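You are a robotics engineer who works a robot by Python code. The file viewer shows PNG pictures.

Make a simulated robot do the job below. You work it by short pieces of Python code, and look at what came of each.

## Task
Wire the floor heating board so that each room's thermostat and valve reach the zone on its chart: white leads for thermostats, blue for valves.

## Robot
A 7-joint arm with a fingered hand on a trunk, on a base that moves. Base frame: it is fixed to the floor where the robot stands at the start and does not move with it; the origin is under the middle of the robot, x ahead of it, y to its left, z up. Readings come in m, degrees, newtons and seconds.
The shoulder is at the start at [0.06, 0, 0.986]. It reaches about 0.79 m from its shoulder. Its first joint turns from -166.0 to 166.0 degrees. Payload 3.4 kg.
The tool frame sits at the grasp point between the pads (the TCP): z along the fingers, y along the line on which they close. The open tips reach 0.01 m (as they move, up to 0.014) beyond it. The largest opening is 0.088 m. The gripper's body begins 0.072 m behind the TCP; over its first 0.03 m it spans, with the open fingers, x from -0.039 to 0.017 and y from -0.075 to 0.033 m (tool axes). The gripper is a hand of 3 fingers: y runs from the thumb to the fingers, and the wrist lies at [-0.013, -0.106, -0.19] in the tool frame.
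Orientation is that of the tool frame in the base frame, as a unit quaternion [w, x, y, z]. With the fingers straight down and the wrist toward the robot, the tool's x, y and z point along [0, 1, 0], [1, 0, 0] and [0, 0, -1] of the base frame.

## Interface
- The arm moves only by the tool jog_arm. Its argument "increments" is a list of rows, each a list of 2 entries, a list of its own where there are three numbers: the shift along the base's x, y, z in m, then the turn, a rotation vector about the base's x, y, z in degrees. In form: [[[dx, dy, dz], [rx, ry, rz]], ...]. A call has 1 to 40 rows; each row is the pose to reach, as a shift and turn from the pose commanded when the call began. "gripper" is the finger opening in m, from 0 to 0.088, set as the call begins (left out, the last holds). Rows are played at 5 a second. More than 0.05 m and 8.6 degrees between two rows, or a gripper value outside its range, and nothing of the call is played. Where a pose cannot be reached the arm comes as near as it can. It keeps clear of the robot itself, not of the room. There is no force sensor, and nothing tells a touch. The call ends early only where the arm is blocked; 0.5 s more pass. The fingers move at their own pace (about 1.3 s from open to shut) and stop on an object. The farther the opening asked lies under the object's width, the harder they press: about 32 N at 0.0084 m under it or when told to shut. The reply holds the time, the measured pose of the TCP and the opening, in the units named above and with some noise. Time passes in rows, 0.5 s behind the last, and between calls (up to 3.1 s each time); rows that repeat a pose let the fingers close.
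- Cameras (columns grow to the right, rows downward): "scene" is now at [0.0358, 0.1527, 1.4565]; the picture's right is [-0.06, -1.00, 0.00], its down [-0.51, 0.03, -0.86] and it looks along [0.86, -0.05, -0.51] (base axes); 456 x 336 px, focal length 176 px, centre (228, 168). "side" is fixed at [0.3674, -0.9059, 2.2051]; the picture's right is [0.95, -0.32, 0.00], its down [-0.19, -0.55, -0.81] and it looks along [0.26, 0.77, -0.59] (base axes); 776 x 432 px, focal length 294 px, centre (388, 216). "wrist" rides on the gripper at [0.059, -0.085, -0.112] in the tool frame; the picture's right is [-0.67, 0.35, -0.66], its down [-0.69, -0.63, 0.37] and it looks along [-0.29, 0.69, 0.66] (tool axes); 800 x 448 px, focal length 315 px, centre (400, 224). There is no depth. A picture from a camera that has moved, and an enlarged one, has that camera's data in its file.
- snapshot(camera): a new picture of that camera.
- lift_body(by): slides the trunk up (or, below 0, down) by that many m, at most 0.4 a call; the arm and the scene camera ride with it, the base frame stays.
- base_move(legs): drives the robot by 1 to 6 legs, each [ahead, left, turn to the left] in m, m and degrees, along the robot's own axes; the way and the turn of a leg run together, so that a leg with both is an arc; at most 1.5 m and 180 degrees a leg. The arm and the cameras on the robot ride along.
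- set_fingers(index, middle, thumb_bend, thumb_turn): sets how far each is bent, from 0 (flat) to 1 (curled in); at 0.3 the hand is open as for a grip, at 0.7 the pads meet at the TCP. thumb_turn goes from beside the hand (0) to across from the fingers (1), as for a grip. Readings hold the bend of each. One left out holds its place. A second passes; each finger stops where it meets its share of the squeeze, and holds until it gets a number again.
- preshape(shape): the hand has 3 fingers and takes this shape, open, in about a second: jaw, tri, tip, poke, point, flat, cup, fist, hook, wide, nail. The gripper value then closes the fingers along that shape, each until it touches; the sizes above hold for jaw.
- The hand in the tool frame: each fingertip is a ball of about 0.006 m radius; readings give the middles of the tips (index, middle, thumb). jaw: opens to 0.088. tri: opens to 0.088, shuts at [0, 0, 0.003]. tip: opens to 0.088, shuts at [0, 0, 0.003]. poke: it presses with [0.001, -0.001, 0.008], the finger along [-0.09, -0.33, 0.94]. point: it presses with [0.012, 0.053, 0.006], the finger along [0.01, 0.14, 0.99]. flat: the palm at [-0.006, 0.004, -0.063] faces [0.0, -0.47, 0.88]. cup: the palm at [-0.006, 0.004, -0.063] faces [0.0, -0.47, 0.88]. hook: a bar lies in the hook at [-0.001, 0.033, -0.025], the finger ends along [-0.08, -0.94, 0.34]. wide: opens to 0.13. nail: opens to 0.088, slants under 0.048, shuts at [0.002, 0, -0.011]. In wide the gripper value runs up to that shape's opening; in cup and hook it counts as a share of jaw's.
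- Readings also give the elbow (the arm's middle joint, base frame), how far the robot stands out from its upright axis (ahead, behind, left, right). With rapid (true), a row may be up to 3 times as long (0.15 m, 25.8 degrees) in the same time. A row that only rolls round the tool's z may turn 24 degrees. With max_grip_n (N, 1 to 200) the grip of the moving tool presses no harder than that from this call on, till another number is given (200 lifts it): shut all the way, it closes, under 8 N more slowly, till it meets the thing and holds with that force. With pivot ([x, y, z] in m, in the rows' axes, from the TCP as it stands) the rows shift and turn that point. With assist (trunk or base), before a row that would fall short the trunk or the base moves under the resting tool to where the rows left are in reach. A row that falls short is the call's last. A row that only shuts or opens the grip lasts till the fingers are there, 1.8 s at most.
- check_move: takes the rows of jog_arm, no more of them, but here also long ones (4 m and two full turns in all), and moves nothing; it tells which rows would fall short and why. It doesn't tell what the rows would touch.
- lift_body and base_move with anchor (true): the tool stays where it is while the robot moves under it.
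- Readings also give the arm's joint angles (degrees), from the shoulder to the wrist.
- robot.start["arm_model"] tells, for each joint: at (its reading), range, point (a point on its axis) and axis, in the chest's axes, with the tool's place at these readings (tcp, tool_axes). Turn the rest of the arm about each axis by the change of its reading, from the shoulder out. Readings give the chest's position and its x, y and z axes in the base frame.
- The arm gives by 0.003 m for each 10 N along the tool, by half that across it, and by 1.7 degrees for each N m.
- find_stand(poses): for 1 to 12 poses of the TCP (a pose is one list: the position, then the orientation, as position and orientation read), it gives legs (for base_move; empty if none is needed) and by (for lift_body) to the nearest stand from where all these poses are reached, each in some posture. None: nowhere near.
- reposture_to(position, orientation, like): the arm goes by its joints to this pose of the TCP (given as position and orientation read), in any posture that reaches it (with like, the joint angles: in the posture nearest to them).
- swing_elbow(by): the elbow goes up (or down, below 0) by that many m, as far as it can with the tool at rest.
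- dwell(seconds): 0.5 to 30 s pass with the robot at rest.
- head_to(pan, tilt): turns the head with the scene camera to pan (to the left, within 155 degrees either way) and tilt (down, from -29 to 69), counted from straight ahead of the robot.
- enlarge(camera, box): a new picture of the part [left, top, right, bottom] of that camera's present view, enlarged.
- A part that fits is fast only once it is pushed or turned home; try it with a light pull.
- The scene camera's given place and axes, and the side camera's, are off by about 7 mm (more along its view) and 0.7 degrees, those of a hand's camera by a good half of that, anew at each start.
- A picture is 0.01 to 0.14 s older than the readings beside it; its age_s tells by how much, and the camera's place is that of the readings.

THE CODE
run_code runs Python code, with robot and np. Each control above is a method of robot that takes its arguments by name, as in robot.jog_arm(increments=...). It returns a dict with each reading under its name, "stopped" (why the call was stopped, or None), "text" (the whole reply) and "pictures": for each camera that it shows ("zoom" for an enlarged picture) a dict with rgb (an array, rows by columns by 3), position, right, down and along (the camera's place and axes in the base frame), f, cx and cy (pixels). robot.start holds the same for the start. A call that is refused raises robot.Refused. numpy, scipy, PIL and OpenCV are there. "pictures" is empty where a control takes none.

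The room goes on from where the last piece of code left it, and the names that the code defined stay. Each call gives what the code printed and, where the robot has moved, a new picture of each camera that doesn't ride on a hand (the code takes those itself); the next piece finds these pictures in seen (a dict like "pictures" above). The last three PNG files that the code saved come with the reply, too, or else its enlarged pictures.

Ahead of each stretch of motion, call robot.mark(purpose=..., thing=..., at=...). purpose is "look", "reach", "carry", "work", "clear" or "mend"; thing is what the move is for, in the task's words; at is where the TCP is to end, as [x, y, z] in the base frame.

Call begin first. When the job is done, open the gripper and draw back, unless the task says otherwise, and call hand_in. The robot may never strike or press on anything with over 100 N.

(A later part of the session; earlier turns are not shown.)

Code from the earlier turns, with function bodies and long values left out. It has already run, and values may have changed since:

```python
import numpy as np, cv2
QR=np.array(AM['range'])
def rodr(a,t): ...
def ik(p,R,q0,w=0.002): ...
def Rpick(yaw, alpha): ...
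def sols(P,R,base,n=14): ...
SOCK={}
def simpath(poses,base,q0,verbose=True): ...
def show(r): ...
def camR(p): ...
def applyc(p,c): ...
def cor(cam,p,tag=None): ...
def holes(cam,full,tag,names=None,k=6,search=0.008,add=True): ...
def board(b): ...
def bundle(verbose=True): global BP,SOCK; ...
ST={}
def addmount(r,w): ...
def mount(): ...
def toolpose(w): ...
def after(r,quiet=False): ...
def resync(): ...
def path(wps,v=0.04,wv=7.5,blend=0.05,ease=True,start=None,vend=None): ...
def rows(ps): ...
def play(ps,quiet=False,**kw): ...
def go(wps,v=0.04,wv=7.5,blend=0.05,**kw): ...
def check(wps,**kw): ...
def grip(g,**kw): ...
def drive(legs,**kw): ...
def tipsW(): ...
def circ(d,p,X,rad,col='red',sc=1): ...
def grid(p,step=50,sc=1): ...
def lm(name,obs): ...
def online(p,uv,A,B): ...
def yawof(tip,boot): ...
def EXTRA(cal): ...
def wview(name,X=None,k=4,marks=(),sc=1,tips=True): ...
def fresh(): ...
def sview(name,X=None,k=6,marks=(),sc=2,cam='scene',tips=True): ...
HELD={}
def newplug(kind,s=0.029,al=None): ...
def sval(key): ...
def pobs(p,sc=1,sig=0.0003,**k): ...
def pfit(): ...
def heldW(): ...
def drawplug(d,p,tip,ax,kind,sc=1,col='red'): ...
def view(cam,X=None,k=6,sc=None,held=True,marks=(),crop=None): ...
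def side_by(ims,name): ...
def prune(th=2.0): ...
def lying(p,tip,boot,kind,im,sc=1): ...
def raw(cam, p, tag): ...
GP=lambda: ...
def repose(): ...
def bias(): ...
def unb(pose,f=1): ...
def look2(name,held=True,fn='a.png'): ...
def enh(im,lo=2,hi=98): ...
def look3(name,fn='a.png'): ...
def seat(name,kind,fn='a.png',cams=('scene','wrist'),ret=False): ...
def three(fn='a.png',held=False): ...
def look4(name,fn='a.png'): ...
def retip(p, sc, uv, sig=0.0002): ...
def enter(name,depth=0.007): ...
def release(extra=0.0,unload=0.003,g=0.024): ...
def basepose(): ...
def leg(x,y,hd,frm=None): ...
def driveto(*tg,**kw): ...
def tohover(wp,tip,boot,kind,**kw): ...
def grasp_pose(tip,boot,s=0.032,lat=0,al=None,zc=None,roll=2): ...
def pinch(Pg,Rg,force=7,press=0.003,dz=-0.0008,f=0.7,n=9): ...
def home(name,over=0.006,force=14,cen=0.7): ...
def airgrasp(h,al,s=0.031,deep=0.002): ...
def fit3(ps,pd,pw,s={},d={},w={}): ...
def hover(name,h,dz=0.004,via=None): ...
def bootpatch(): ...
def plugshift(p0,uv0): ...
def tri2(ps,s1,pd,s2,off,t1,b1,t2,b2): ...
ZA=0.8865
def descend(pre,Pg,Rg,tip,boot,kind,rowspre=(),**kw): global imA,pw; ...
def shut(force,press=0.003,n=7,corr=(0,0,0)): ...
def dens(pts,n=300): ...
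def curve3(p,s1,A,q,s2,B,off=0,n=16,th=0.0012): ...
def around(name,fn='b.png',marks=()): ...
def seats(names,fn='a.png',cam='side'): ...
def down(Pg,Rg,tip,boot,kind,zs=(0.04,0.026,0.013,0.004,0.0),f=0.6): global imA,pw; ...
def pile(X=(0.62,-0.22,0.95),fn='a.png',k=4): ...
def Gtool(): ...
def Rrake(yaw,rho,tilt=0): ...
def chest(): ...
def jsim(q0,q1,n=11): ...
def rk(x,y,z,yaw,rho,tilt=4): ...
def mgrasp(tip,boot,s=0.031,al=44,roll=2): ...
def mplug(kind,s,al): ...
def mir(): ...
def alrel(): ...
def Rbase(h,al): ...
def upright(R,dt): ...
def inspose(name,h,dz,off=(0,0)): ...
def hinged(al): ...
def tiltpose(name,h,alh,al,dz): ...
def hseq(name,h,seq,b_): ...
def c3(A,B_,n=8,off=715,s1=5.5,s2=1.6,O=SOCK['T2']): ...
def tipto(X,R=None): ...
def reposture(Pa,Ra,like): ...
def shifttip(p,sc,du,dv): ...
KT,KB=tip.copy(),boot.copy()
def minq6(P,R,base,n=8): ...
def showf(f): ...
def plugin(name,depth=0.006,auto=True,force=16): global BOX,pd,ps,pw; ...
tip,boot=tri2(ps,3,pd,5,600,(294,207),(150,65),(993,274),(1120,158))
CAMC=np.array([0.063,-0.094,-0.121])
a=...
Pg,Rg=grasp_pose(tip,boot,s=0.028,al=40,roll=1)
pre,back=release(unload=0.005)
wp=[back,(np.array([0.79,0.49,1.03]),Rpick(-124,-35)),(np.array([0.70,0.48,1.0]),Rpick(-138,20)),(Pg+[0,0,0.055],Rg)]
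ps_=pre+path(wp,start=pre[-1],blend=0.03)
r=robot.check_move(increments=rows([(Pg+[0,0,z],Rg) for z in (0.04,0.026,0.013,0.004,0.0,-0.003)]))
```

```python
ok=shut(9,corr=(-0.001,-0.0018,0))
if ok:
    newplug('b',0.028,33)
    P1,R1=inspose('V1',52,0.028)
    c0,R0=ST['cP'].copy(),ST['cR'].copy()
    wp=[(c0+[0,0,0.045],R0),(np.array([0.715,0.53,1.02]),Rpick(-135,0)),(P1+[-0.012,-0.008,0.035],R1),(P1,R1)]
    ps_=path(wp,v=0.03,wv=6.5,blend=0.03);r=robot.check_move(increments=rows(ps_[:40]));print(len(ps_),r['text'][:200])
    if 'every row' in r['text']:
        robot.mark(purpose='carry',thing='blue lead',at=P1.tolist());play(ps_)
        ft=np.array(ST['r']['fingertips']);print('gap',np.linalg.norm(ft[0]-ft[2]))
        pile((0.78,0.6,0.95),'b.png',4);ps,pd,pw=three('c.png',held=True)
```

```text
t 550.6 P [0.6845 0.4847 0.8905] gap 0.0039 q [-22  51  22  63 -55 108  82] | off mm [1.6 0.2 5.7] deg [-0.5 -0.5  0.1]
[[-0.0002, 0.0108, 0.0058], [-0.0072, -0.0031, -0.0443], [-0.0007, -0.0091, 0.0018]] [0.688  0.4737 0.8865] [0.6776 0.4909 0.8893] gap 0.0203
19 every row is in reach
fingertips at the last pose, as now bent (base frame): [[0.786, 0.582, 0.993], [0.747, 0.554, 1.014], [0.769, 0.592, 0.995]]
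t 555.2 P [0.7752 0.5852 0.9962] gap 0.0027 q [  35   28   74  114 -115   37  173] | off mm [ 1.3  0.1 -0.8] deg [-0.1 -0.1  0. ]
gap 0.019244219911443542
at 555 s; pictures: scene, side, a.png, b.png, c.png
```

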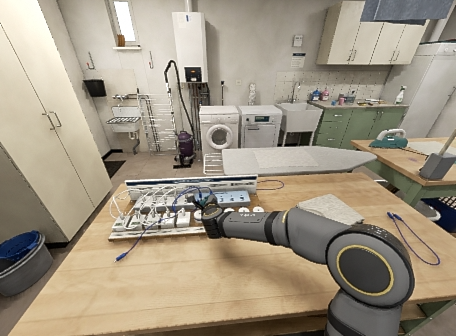

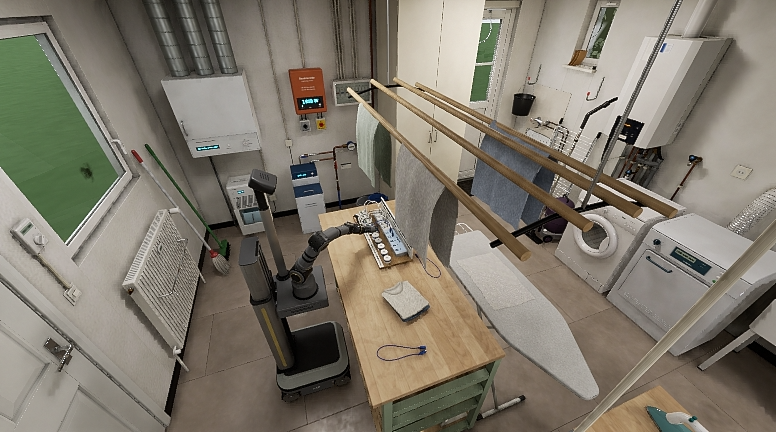

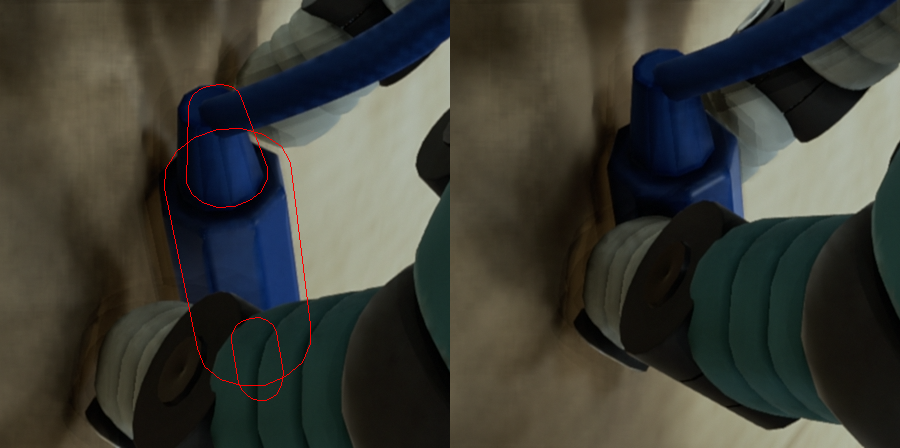

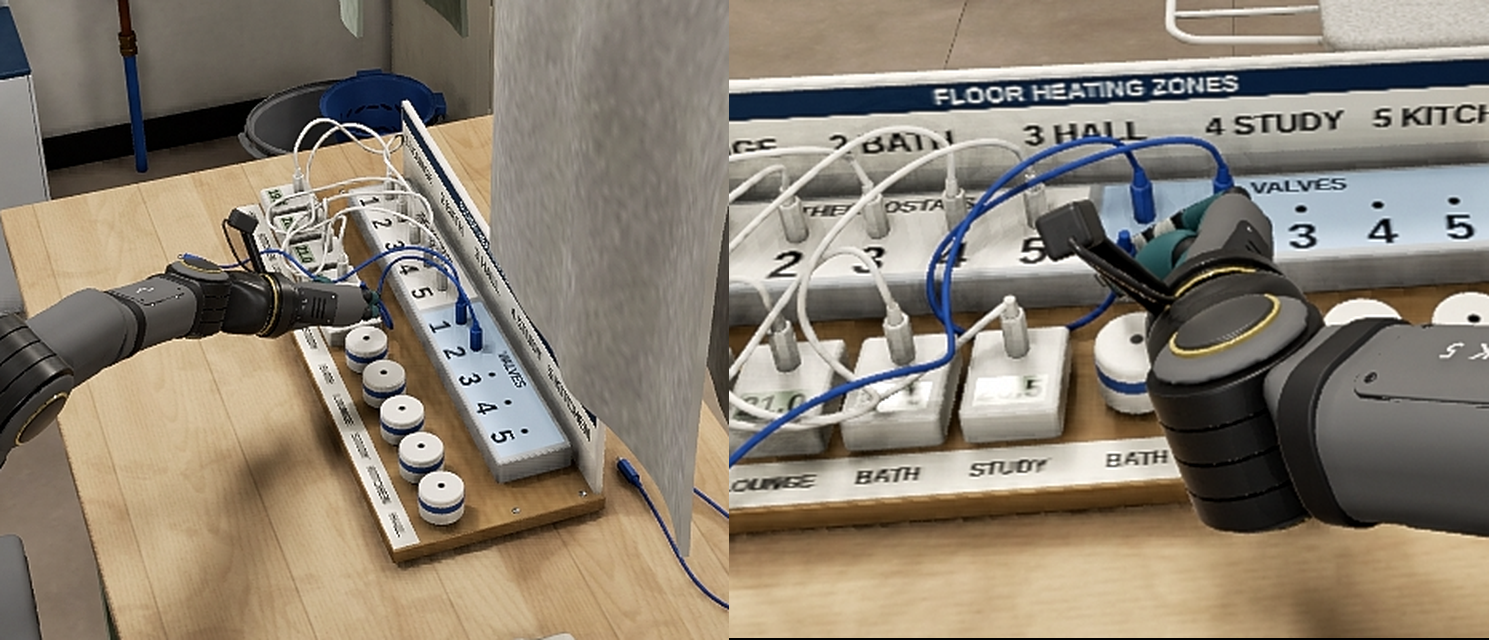

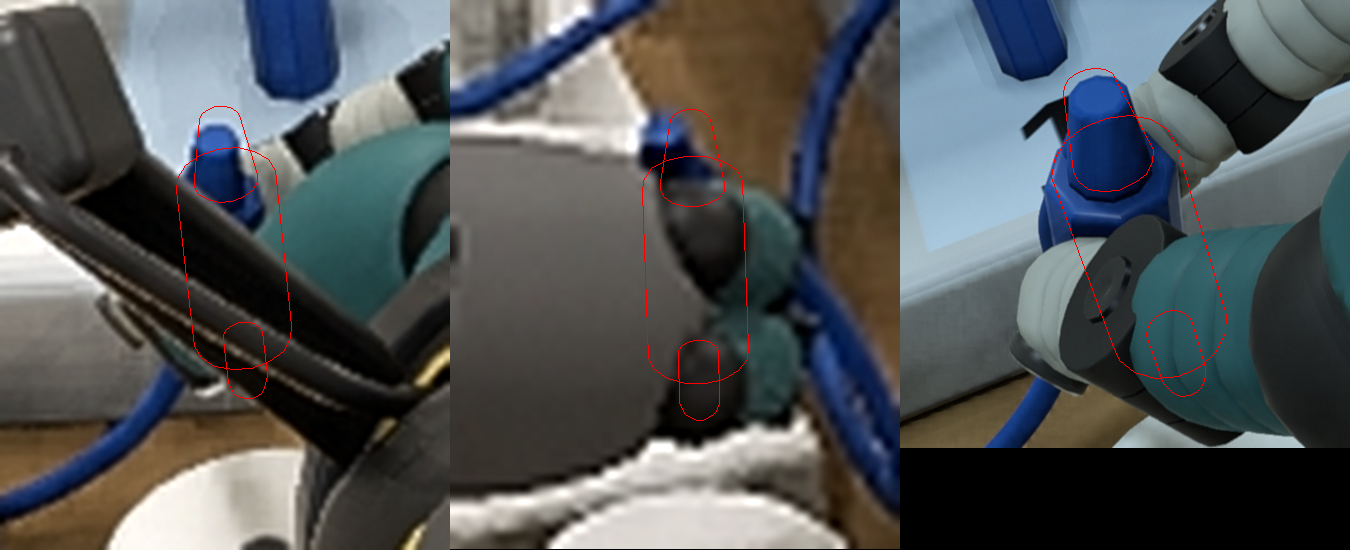

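```python
ps,pd,pw=three('c.png')
fit3(ps,pd,pw,dict(boot=(214,135)),dict(boot=(215,128)),dict(boot=(200,98),rear=(209,170)))
print(alrel(),QR)
ps,pd,pw=three('c.png',held=True)
for h in (52,62,70):
    P1,R1=inspose('V1',h,0.012);print(h);check([(P1,R1),(P1-[0,0,0.03],R1)])
```

```text
tip(tool) mm [-20.8  -0.3  22.3] sd [1.6 1.5 1.7] side 1.8 pitch -8.0 deg s 27.4 res [ 1.  -0.5  0.  -0.9 -0.7  1.2 -0.   0.9  0.4  0.  -0.2  0.4 -0.7]
(array([0.7796, 0.5911, 0.9666]), array([ 0.111 ,  0.0891, -0.9898]))
40.95469423857064 [[-164.  164.]
 [ -84.  118.]
 [-147.  147.]
 [   2.  147.]
 [-164.  164.]
 [-115.  115.]
 [-172.  172.]]
52
every row is in reach
fingertips at the last pose, as now bent (base frame): [[0.785, 0.581, 0.947], [0.75, 0.553, 0.975], [0.769, 0.592, 0.948]]
62
every row is in reach
fingertips at the last pose, as now bent (base frame): [[0.786, 0.582, 0.947], [0.756, 0.549, 0.975], [0.768, 0.591, 0.948]]
70
every row is in reach
fingertips at the last pose, as now bent (base frame): [[0.787, 0.583, 0.947], [0.761, 0.547, 0.975], [0.768, 0.59, 0.948]]
at 555 s; pictures: scene, side, c.png
```

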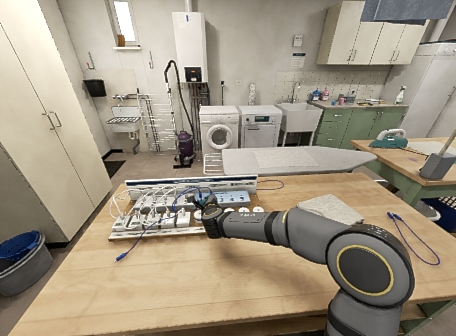

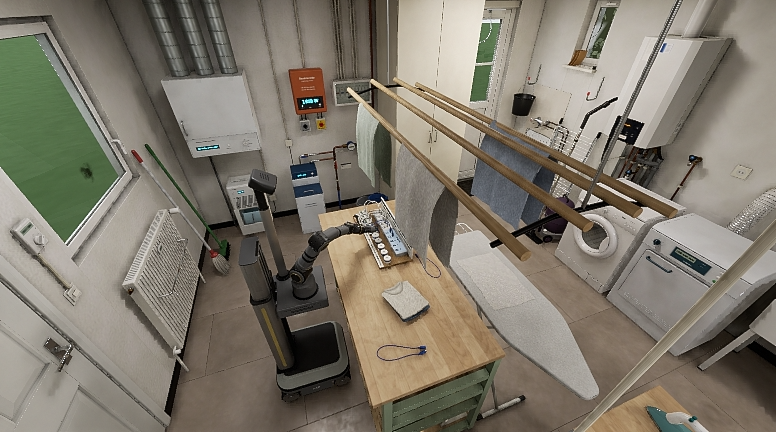

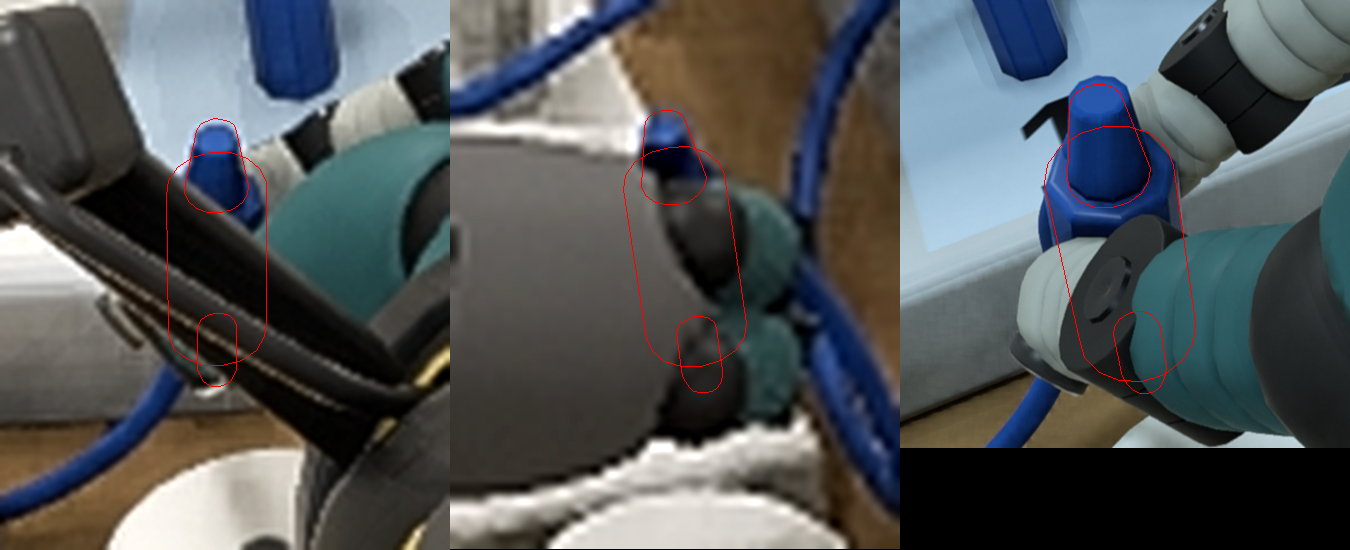

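```python
P1,R1=inspose('V1',68,0.014)
robot.mark(purpose='carry',thing='blue lead',at=P1.tolist())
hover('V1',68,dz=0.014)
around('V1');HELD['obs']=[o for o in HELD['obs'] if False] if False else HELD['obs']
ps,pd,pw=three('c.png',held=True)
```

```text
t 556.7 P [0.7772 0.5838 0.9808] gap 0.0017 q [ 39  29  71 109 -93  18 136] | off mm [ 2.1  0.5 -1. ] deg [0.1 0.  0.1]
[[0.0011, 0.0094, 0.0048], [-0.0072, -0.0022, -0.0465], [0.0, -0.011, 0.0037]]
at 557 s; pictures: scene, side, b.png, c.png
```

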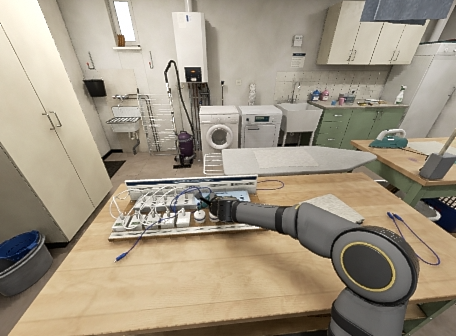

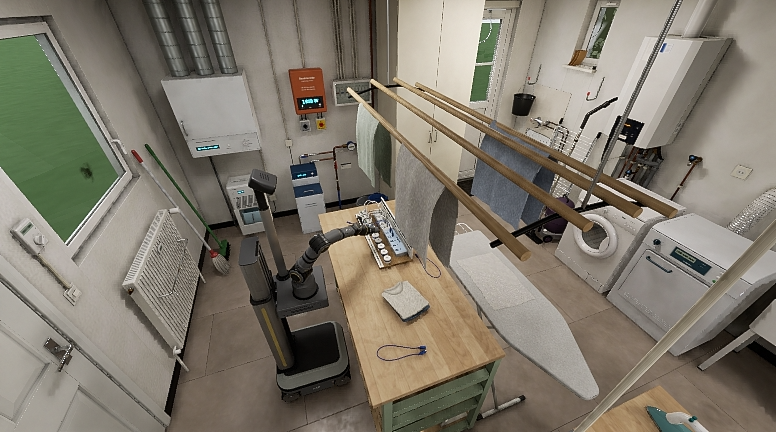

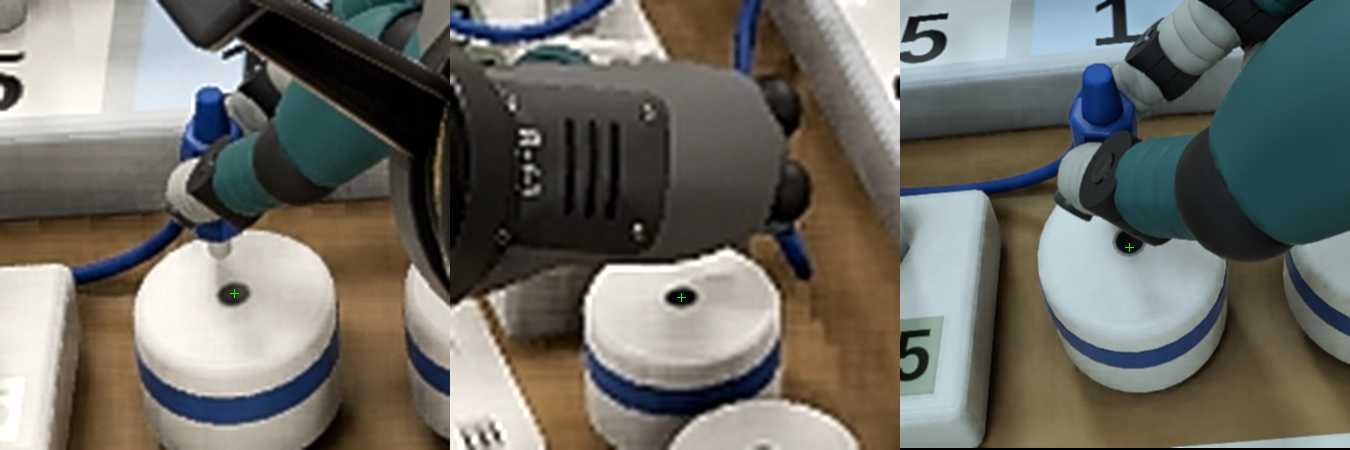

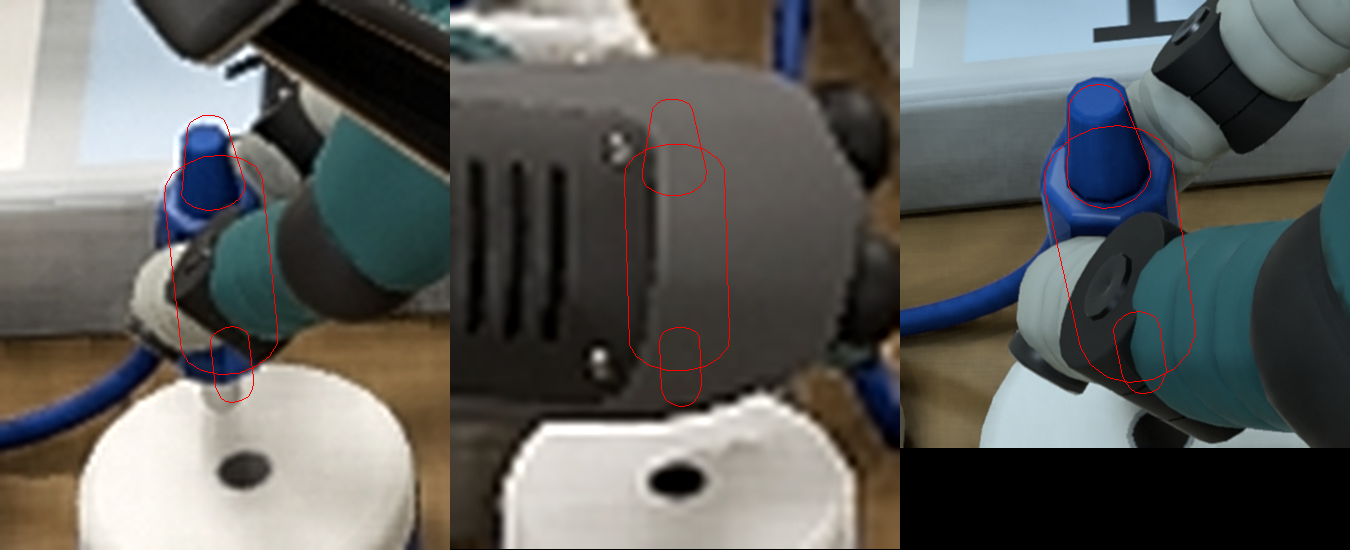

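```python
ps,pd,pw=three('c.png')
fit3(ps,pd,pw,dict(tip=(221,404),boot=(205,137)),{},dict(boot=(199,97),rear=(209,170)))
print(alrel())
P1,R1=inspose('V1',68,0.004);check([(P1,R1),(P1-[0,0,0.022],R1)])
hover('V1',68)
ps,pd,pw=look4('V1')
```

```text
tip(tool) mm [-20.2  -1.2  23.9] sd [0.3 0.5 0.5] side 0.2 pitch -9.8 deg s 28.6 res [ 1.1  0.1  0.8 -0.2 -0.7  1.6 -0.8  1.5  0.3 -0.5  0.7 -2.7 -0.5  1.8 -0.8  1.5 -0.6 -0.2  0.2  0.1 -0.9]
(array([0.777 , 0.5891, 0.95  ]), array([-0.0139,  0.0396, -0.9991]))
42.70507923739026
every row is in reach
fingertips at the last pose, as now bent (base frame): [[0.787, 0.584, 0.948], [0.76, 0.548, 0.976], [0.767, 0.589, 0.948]]
t 557.5 P [0.7752 0.5838 0.9716] gap 0.0017 q [ 37  29  70 110 -98  19 139] | off mm [ 0.7  1.5 -1. ] deg [ 0.3 -0.1  0.2]
[[0.0011, 0.0094, 0.0048], [-0.0072, -0.0022, -0.0465], [0.0, -0.011, 0.0037]]
tip-hole mm [-0.9  1.2  2. ] axis [ 0.0019  0.005  -1.    ]
at 557 s; pictures: scene, side, c.png, a.png
```

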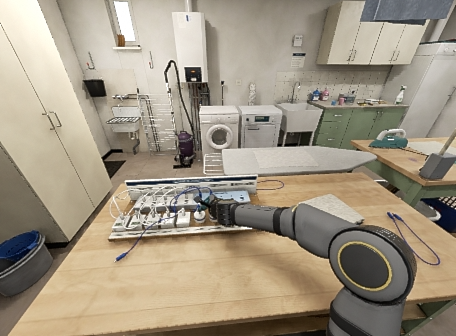

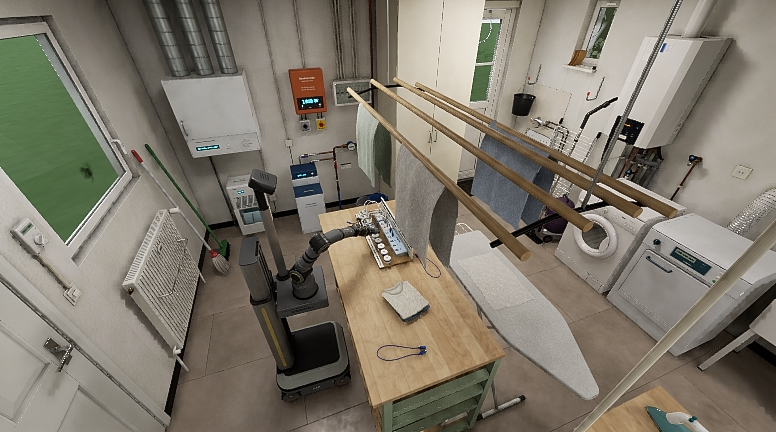

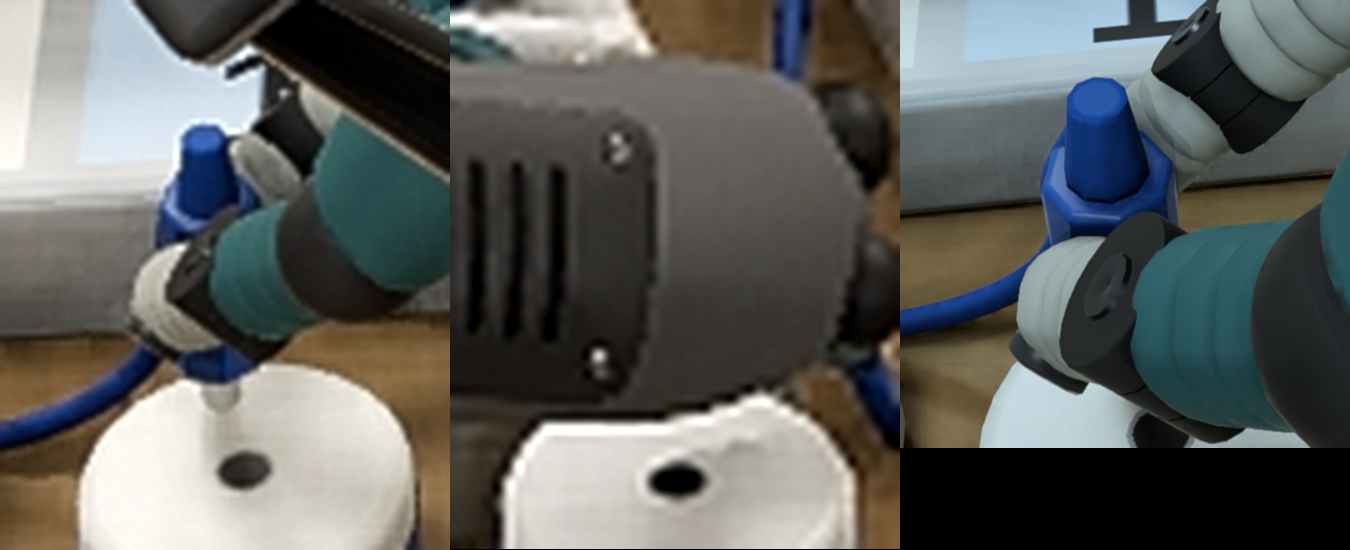

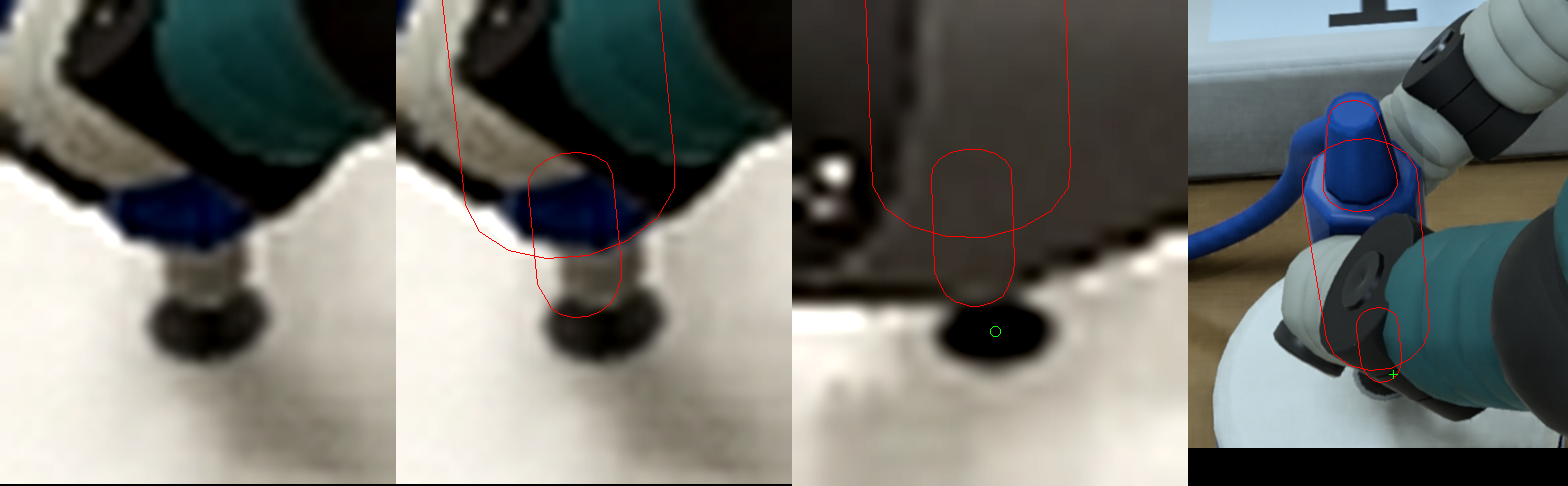

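```python
shifttip(ps,11,22,-3)
print(plugin('V1',depth=0.005))
```

```text
retip [ 0.2 -1.3 -0. ]
shift [ 0.7  0.1 -2. ]
t 559.2 P [0.7762 0.5834 0.966 ] gap 0.0023 q [  37   30   69  110 -102   20  143] | off mm [1.  1.1 1.4] deg [ 0.1 -0.1  0.2]
[[0.0016, 0.008, 0.0043], [-0.0069, -0.0033, -0.0469], [0.0001, -0.0124, 0.0027]] [ 0.3 -0.5 -3.6]
plug shift mm [0.2 0.4] score 0.90 depth -3.6
t 560.6 P [0.7756 0.5812 0.9568] gap 0.0020 q [  36   32   69  111 -108   20  147] | off mm [ 0.6 -1.5  4.6] deg [ 0.2 -0.4 -0. ]
[[0.0016, 0.008, 0.0043], [-0.007, -0.0026, -0.0496], [0.0011, -0.0108, 0.0029]] [ -0.2  -2.6 -12.8]
shift after (array([ 0.0925, -1.1101]), 0.8687635064125061)
True
at 561 s; pictures: scene, side, a.png
```

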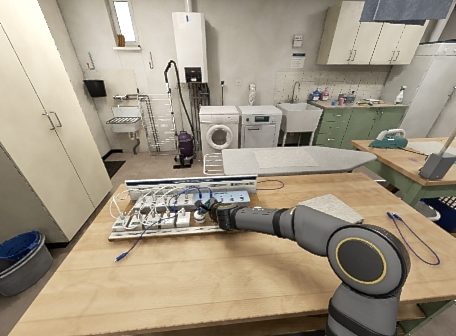

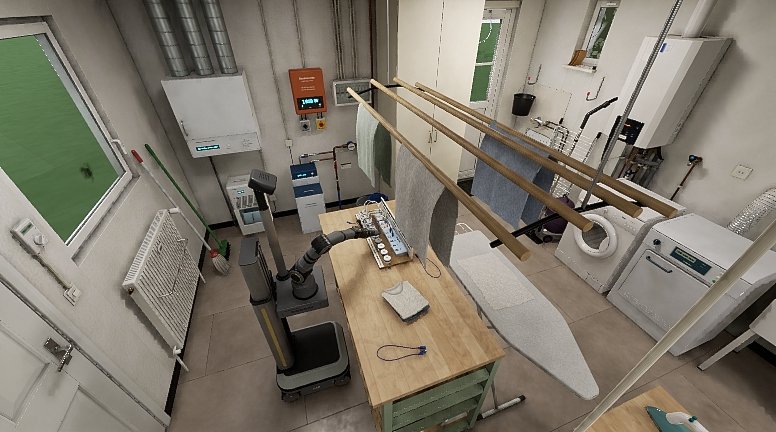

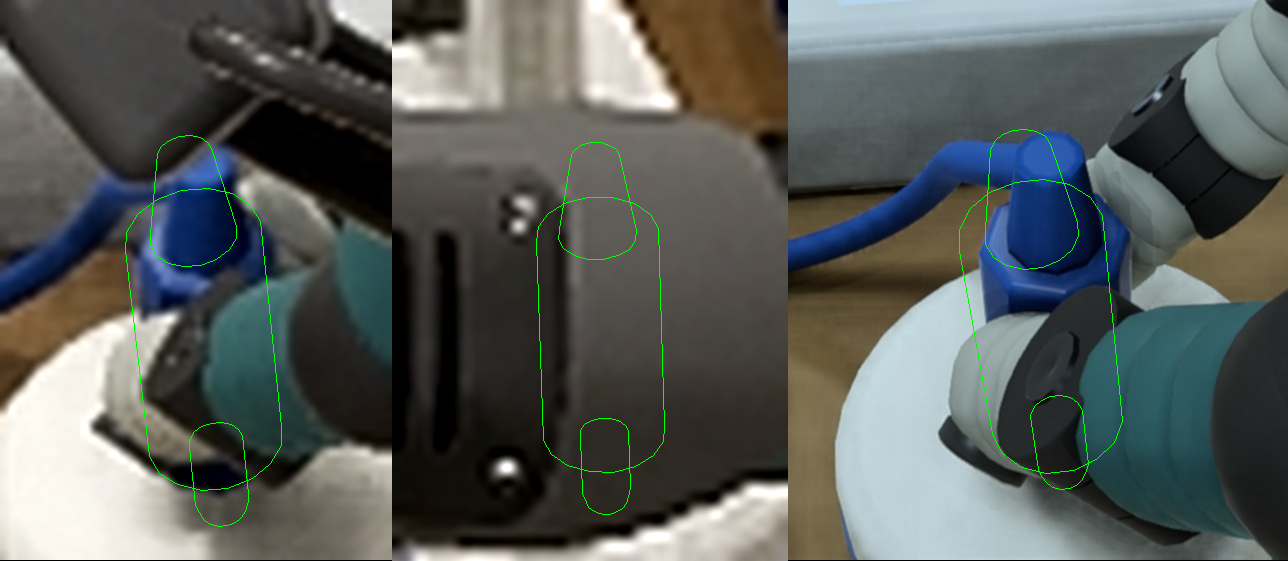

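```python
X=(KT+KB)/2
ps,a=view('scene',X,crop=(120,120),sc=5,held=False);pd,c=view('side',X,crop=(75,75),sc=8,held=False)
a=enh(a,1,99.5);c=enh(c,1,99.5);lying(ps,KT,KB,'b',a,5);lying(pd,KT,KB,'b',c,8)
side_by([a,c],'a.png');print(KT,KB)
pile((0.74,0.72,0.93),'b.png',4)
Pg,Rg=mgrasp(KT,KB,0.028,al=36)
Hs=dict(HELD);mplug('b',0.028,30)
for by in (0.356,0.5,0.65):
    print('base',by);S_=sols(Pg,Rg,(0.215,by,0.985,0),n=14);print(' pick',[s for s in S_ if s[0][1]>0 and abs(s[0][0])<110][:4])
    for h in (10,27,45):
        P1,R1=inspose('V2',h,0.004);S_=sols(P1,R1,(0.215,by,0.985,0),n=14);print(' ins',h,[s for s in S_ if s[0][1]>0 and abs(s[0][0])<110][:4])
HELD.clear();HELD.update(Hs)
```

```text
[0.6292 0.8619 0.8865] [0.6627 0.8301 0.8865]
base 0.356
 pick [([-48, 47, -14, 71, 72, 43, -40], [0.42, 0.51, 1.14]), ([-23, 49, 26, 71, 34, 31, -24], [0.47, 0.46, 1.13]), ([-25, 48, 23, 71, 37, 31, -26], [0.46, 0.46, 1.13]), ([-68, 57, -49, 71, -82, -59, 138], [0.39, 0.56, 1.11])]
 ins 10 [([60, 49, 86, 113, -10, 8, -115], [0.41, 0.2, 1.15]), ([59, 46, 84, 113, 12, 8, -136], [0.4, 0.21, 1.16]), ([52, 28, 68, 113, -106, -20, -5], [0.38, 0.27, 1.21]), ([14, 14, 22, 113, -88, -36, -9], [0.37, 0.35, 1.23])]
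 ins 27 [([49, 37, 63, 101, 47, 38, -172], [0.41, 0.25, 1.18]), ([57, 63, 87, 101, -8, 30, -133], [0.43, 0.18, 1.1]), ([58, 66, 90, 101, 163, -31, 53], [0.43, 0.17, 1.09]), ([-4, 21, -4, 101, -99, -60, -6], [0.4, 0.36, 1.22])]
 ins 45 [([37, 43, 52, 84, 38, 62, -172], [0.45, 0.26, 1.16]), ([49, 78, 94, 84, -21, 57, -137], [0.47, 0.19, 1.04]), ([-19, 36, -29, 84, -97, -88, -7], [0.45, 0.4, 1.18]), ([-44, 62, -79, 84, -59, -115, -1], [0.47, 0.49, 1.1])]
base 0.5
 pick [([-41, 31, -20, 98, 79, 52, -62], [0.41, 0.6, 1.19]), ([-43, 32, -22, 98, 80, 53, -62], [0.41, 0.6, 1.19]), ([9, 37, 43, 98, 39, 32, -44], [0.46, 0.5, 1.18]), ([14, 41, 51, 98, 28, 29, -36], [0.46, 0.48, 1.17])]
 ins 10 [([75, 92, 107, 110, -64, 43, -94], [0.37, 0.26, 0.99]), ([80, 65, 92, 110, -17, 28, -125], [0.35, 0.27, 1.1]), ([-22, 20, -43, 110, -89, -69, -9], [0.39, 0.52, 1.22]), ([6, 15, -11, 110, 84, 61, 171], [0.38, 0.48, 1.23])]
 ins 27 [([-34, 59, -81, 95, -63, -115, -5], [0.48, 0.6, 1.12]), ([67, 46, 68, 95, 30, 54, -168], [0.38, 0.33, 1.16]), ([69, 93, 108, 95, -45, 60, -120], [0.4, 0.27, 0.98]), ([23, 26, 5, 95, -111, -74, -8], [0.41, 0.45, 1.21])]
 ins 45 [([60, 79, 93, 74, 164, -76, 33], [0.43, 0.3, 1.04]), ([18, 39, -2, 74, 63, 94, 172], [0.46, 0.44, 1.17]), ([60, 80, 95, 74, -18, 76, -146], [0.43, 0.29, 1.03]), ([60, 84, 99, 74, -24, 77, -143], [0.43, 0.29, 1.02])]
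base 0.65
 pick [([-28, 26, -28, 108, 74, 67, -75], [0.41, 0.7, 1.21]), ([-18, 24, -16, 108, 69, 63, -74], [0.41, 0.68, 1.21]), ([-13, 23, -10, 108, 67, 61, -73], [0.41, 0.67, 1.21]), ([-15, 24, -13, 108, 68, 62, -73], [0.41, 0.68, 1.21])]
 ins 10 [([54, 30, 24, 91, -120, -68, -3], [0.38, 0.53, 1.19]), ([22, 29, -16, 91, 77, 81, 172], [0.42, 0.58, 1.2]), ([23, 29, -16, 91, -103, -81, -8], [0.42, 0.58, 1.2]), ([60, 32, 33, 91, -124, -66, -1], [0.37, 0.52, 1.19])]
 ins 27 [([21, 43, -24, 70, -103, -101, -9], [0.46, 0.57, 1.15]), ([14, 46, -36, 70, 84, 106, 170], [0.47, 0.58, 1.15]), ([4, 54, -56, 70, -81, -115, -9], [0.49, 0.61, 1.12]), ([74, 68, 79, 70, 0, 74, -157], [0.38, 0.43, 1.08])]
 ins 45 [([34, 61, 2, 36, -121, -113, 0], [0.48, 0.51, 1.08]), ([52, 88, 114, 36, 141, -109, 28], [0.46, 0.46, 1.01]), ([32, 61, -5, 36, -115, -115, -1], [0.48, 0.52, 1.08]), ([51, 90, 120, 36, -45, 110, -150], [0.46, 0.47, 1.0])]
at 561 s; pictures: a.png, b.png
```

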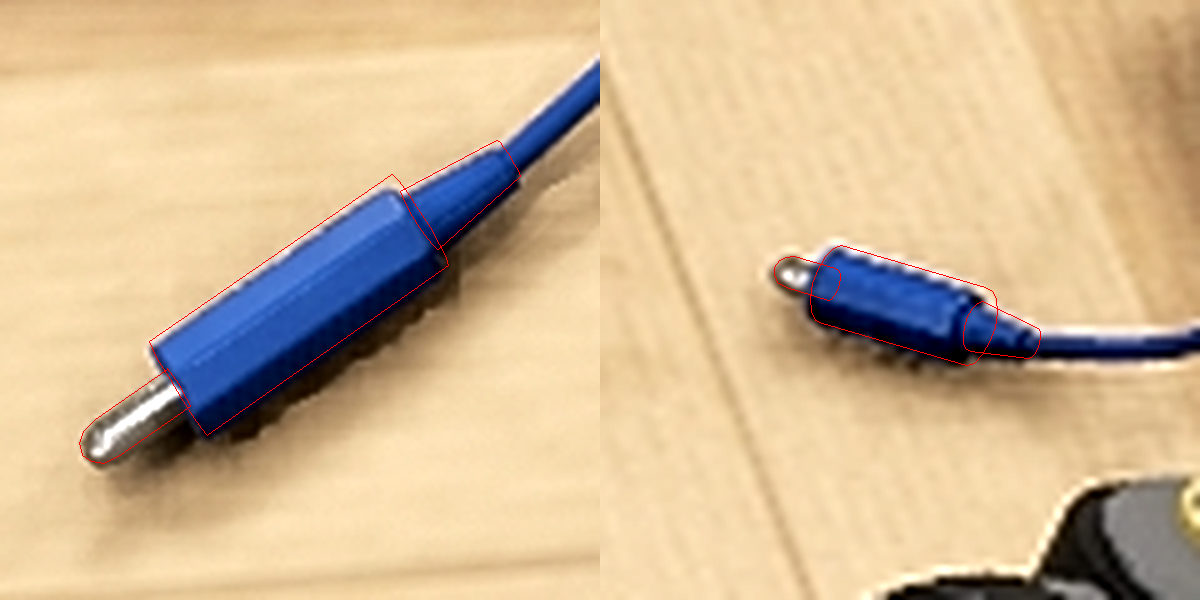

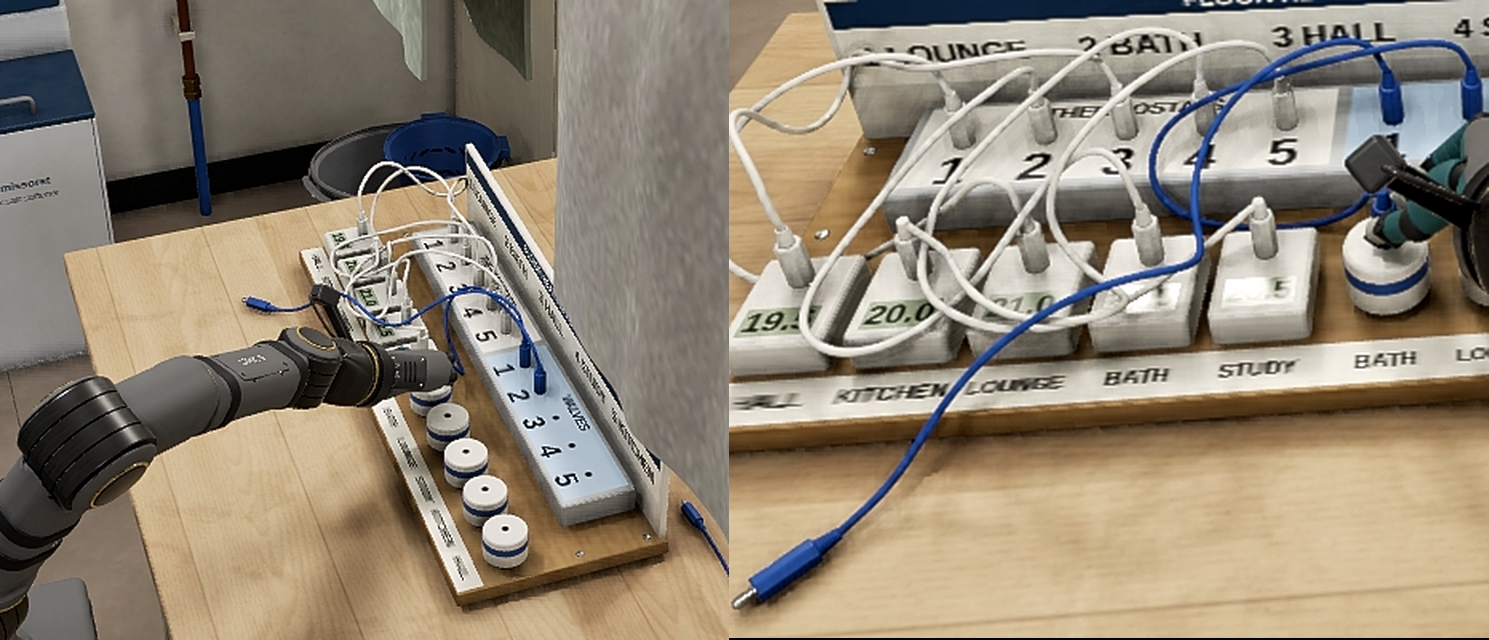

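```python
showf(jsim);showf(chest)
HELD.clear();pre,back=release(unload=0.005)
up=(back[0]+[-0.035,-0.015,0.05],back[1])
ch=np.array(ST['r']['chest position']);b0=basepose();B=(ch[0],ch[1],ch[2],b0[2]);print(B)
q1,_=simpath([('back',*back),('up',*up)],B,ST['r']['joint angles'])
Rb=rodr([0,0,1],np.radians(B[3]))
Ph=Pg+[0,0,0.06]
q2,e=ik(Rb.T@(Ph-ch),Rb.T@Rg,np.array([-40,40,-5,75,-112,-40,142.]),w=1e-4);print(np.round(q2),e)
jsim(q1,q2)
mplug('b',0.028,30);P1,R1=inspose('V2',27,0.028);HELD.clear()
simpath([('pick',Pg,Rg),('lift',Pg+[0,0,0.05],Rg),('mid',np.array([0.68,0.70,1.06]),Rpick(-20,10)),('over',P1+[-0.02,0,0.04],R1),('ins',P1,R1),('in',P1-[0,0,0.04],R1)],B,q2)
```

```text
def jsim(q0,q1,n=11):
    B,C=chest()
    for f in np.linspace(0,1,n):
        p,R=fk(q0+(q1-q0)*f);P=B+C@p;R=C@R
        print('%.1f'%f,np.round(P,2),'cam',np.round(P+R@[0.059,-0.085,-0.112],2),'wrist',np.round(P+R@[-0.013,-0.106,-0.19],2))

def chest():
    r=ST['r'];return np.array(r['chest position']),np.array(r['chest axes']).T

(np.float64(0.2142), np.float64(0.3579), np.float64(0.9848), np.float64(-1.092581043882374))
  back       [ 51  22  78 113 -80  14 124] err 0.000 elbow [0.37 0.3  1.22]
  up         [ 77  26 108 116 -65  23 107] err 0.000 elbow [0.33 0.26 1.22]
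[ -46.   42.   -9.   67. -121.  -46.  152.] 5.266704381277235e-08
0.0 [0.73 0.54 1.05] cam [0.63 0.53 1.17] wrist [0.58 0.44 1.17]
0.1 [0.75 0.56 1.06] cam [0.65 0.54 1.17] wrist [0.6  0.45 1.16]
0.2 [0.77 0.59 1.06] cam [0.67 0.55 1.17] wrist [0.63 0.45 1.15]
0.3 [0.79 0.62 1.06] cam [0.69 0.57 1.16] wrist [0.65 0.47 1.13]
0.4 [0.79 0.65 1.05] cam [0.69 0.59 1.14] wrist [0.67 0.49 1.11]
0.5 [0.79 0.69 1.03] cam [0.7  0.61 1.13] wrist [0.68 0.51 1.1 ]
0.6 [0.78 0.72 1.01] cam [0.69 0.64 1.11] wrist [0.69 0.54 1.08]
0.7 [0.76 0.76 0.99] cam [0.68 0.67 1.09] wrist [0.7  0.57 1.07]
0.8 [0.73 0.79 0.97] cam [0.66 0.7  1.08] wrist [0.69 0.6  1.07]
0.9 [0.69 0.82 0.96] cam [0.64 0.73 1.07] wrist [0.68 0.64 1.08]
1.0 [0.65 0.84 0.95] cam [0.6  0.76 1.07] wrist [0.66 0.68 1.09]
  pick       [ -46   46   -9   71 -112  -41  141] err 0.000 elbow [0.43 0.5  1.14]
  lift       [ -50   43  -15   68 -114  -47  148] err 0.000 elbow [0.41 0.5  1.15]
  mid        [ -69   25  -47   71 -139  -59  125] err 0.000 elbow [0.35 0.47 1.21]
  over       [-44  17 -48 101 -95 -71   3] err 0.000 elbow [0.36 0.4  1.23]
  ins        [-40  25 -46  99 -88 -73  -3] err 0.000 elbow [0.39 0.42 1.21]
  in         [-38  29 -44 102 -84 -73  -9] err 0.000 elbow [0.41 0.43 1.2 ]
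at 561 s; pictures: none, as the robot has not moved
```

```python
up=(np.array([0.69,0.57,1.03]),Rpick(-100,-42))
q1,_=simpath([('back',*back),('up',*up)],B,ST['r']['joint angles'])
Ph=Pg+[-0.01,0,0.10]
for like in ([-40,40,-5,75,-112,-40,142.],[-20,40,25,70,-140,-35,160.]):
    q2,e=ik(Rb.T@(Ph-ch),Rb.T@Rg,np.array(like),w=1e-4);print(np.round(q2),e)
    jsim(q1,q2,9)
print('cartesian')
simpath([('back',*back),('up',*up),('m',np.array([0.65,0.72,1.03]),Rpick(-70,-38)),('h',Ph,Rg),('pick',Pg,Rg)],B,ST['r']['joint angles'])
```

```text
back       [ 51  22  78 113 -80  14 124] err 0.000 elbow [0.37 0.3  1.22]
  up         [ 73  34 110 119 -64  28  95] err 0.000 elbow [0.34 0.23 1.21]
[ -48.   38.  -10.   66. -124.  -48.  157.] 6.797745731442581e-08
0.0 [0.69 0.57 1.03] cam [0.6  0.55 1.15] wrist [0.56 0.45 1.16]
0.1 [0.73 0.6  1.03] cam [0.63 0.57 1.15] wrist [0.6  0.47 1.14]
0.2 [0.76 0.64 1.03] cam [0.66 0.59 1.14] wrist [0.63 0.48 1.12]
0.4 [0.77 0.67 1.02] cam [0.68 0.61 1.12] wrist [0.66 0.51 1.1 ]
0.5 [0.77 0.71 1.01] cam [0.68 0.64 1.1 ] wrist [0.67 0.53 1.08]
0.6 [0.75 0.75 1.  ] cam [0.67 0.67 1.09] wrist [0.68 0.56 1.07]
0.8 [0.72 0.79 0.99] cam [0.66 0.7  1.09] wrist [0.69 0.6  1.08]
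0.9 [0.69 0.82 0.98] cam [0.63 0.73 1.09] wrist [0.68 0.63 1.1 ]
1.0 [0.64 0.84 0.99] cam [0.59 0.76 1.11] wrist [0.65 0.68 1.13]
[ -29.   39.   21.   66. -149.  -41.  168.] 4.8462946753641184e-08
0.0 [0.69 0.57 1.03] cam [0.6  0.55 1.15] wrist [0.56 0.45 1.16]
0.1 [0.73 0.6  1.05] cam [0.63 0.57 1.16] wrist [0.59 0.47 1.16]
0.2 [0.75 0.64 1.07] cam [0.65 0.59 1.17] wrist [0.62 0.49 1.15]
0.4 [0.76 0.68 1.07] cam [0.66 0.61 1.16] wrist [0.64 0.51 1.14]
0.5 [0.75 0.72 1.07] cam [0.66 0.64 1.15] wrist [0.66 0.54 1.12]
0.6 [0.73 0.77 1.05] cam [0.65 0.67 1.14] wrist [0.67 0.57 1.12]
0.8 [0.7  0.8  1.03] cam [0.64 0.7  1.13] wrist [0.67 0.6  1.11]
0.9 [0.67 0.83 1.01] cam [0.62 0.73 1.12] wrist [0.67 0.64 1.12]
1.0 [0.64 0.84 0.99] cam [0.59 0.76 1.11] wrist [0.65 0.68 1.13]
cartesian
  back       [ 51  22  78 113 -80  14 124] err 0.000 elbow [0.37 0.3  1.22]
  up         [ 73  34 110 119 -64  28  95] err 0.000 elbow [0.34 0.23 1.21]
  m          [ 31  46  94  99 -57  36  66] err 0.000 elbow [0.45 0.29 1.17]
  h          [ -4  68  88  66 -55  48  30] err 0.000 elbow [0.52 0.4  1.08]
  pick       [ -2  77  82  71 -58  37  27] err 0.000 elbow [0.53 0.4  1.04]
at 561 s; pictures: none, as the robot has not moved
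```

```python
up=(np.array([0.69,0.57,1.05]),Rpick(-100,-42))
ps_=pre+path([back,up],start=pre[-1],blend=0.02)
r=robot.check_move(increments=rows(ps_[:40]));print(len(ps_),r['text'][:100])
robot.mark(purpose='clear',thing='blue lead',at=up[0].tolist())
play(ps_,gripper=0.023)
q1=np.array(ST['r']['joint angles'],float);ch=np.array(ST['r']['chest position'])
q2,e=ik(Rb.T@(Ph-ch),Rb.T@Rg,np.array([-28,39,17,66,-144,-41,165.]),w=1e-4);print(np.round(q2),e)
jsim(q1,q2,9)
seats(['V1'],'a.png','side');seats(['V1'],'b.png','scene')
```

```text
7 every row is in reach
fingertips at the last pose, as now bent (base frame): [[0.699, 0.572, 1.046],
t 562.6 P [0.6902 0.57   1.0478] gap 0.0216 q [ 71  37 112 116 -63  32  92] | off mm [ 0.2 -0.  -2.2] deg [-0.3 -0.2  0.2]
[ -31.   39.   17.   66. -146.  -42.  166.] 6.948199595559919e-09
0.0 [0.69 0.57 1.05] cam [0.6  0.56 1.17] wrist [0.56 0.46 1.18]
0.1 [0.73 0.6  1.06] cam [0.63 0.57 1.18] wrist [0.6  0.47 1.17]
0.2 [0.76 0.64 1.07] cam [0.65 0.59 1.17] wrist [0.62 0.49 1.15]
0.4 [0.77 0.68 1.07] cam [0.66 0.62 1.16] wrist [0.65 0.51 1.14]
0.5 [0.76 0.73 1.07] cam [0.66 0.65 1.15] wrist [0.66 0.54 1.12]
0.6 [0.74 0.77 1.05] cam [0.66 0.68 1.14] wrist [0.67 0.57 1.11]
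0.8 [0.71 0.8  1.03] cam [0.64 0.71 1.12] wrist [0.68 0.6  1.11]
0.9 [0.67 0.83 1.01] cam [0.62 0.74 1.12] wrist [0.67 0.64 1.12]
1.0 [0.64 0.84 0.99] cam [0.59 0.76 1.11] wrist [0.65 0.68 1.13]
at 563 s; pictures: scene, side, a.png, b.png
```

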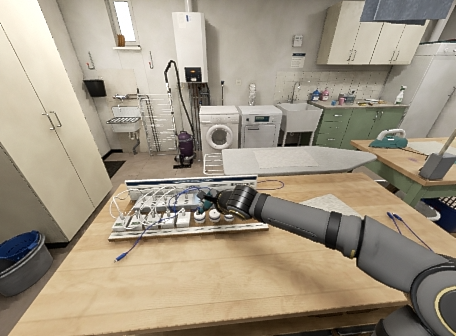

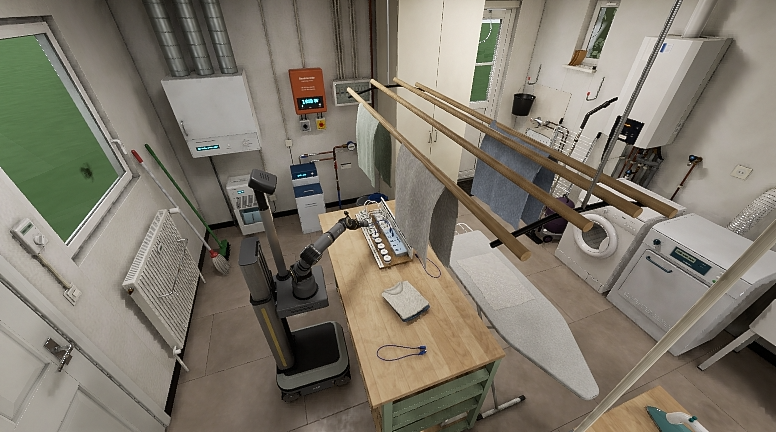

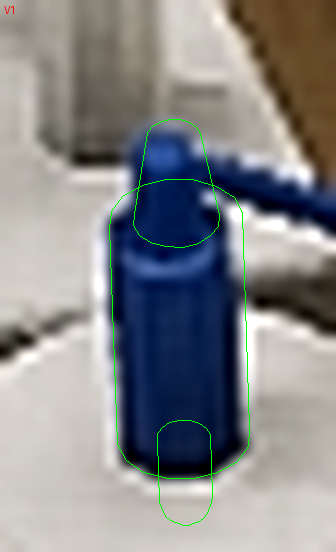

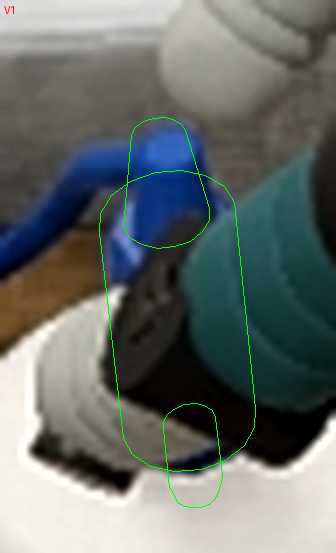

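```python
robot.mark(purpose='reach',thing='blue lead',at=Pg.tolist())
if reposture(Ph,Rg,q2):
    tip,boot=KT.copy(),KB.copy()
    pw,b=view('wrist',(tip+boot)/2+[0,0,0.008],k=3);lying(pw,tip,boot,'b',b);b.save('a.png');print(tipsW(),ST['r']['finger_gap'])
    r=robot.check_move(increments=rows([(Pg+[0,0,z],Rg) for z in (0.07,0.04,0.026,0.013,0.004,0.0,-0.003)]));print(r['text'][:300])
```

```text
t 565.8 P [0.641  0.8432 0.9876] gap 0.0214 q [ -34   38   12   65 -142  -43  165]
[-0.0006  0.0012 -0.0012]
[array([0.6525, 0.8581, 0.9845]), array([0.6591, 0.8204, 1.0148]), array([0.6268, 0.8308, 0.9844])] 0.0214
every row is in reach
fingertips at the last pose, as now bent (base frame): [[0.662, 0.857, 0.883], [0.67, 0.819, 0.913], [0.637, 0.829, 0.883]]
at 566 s; pictures: scene, side, a.png
```

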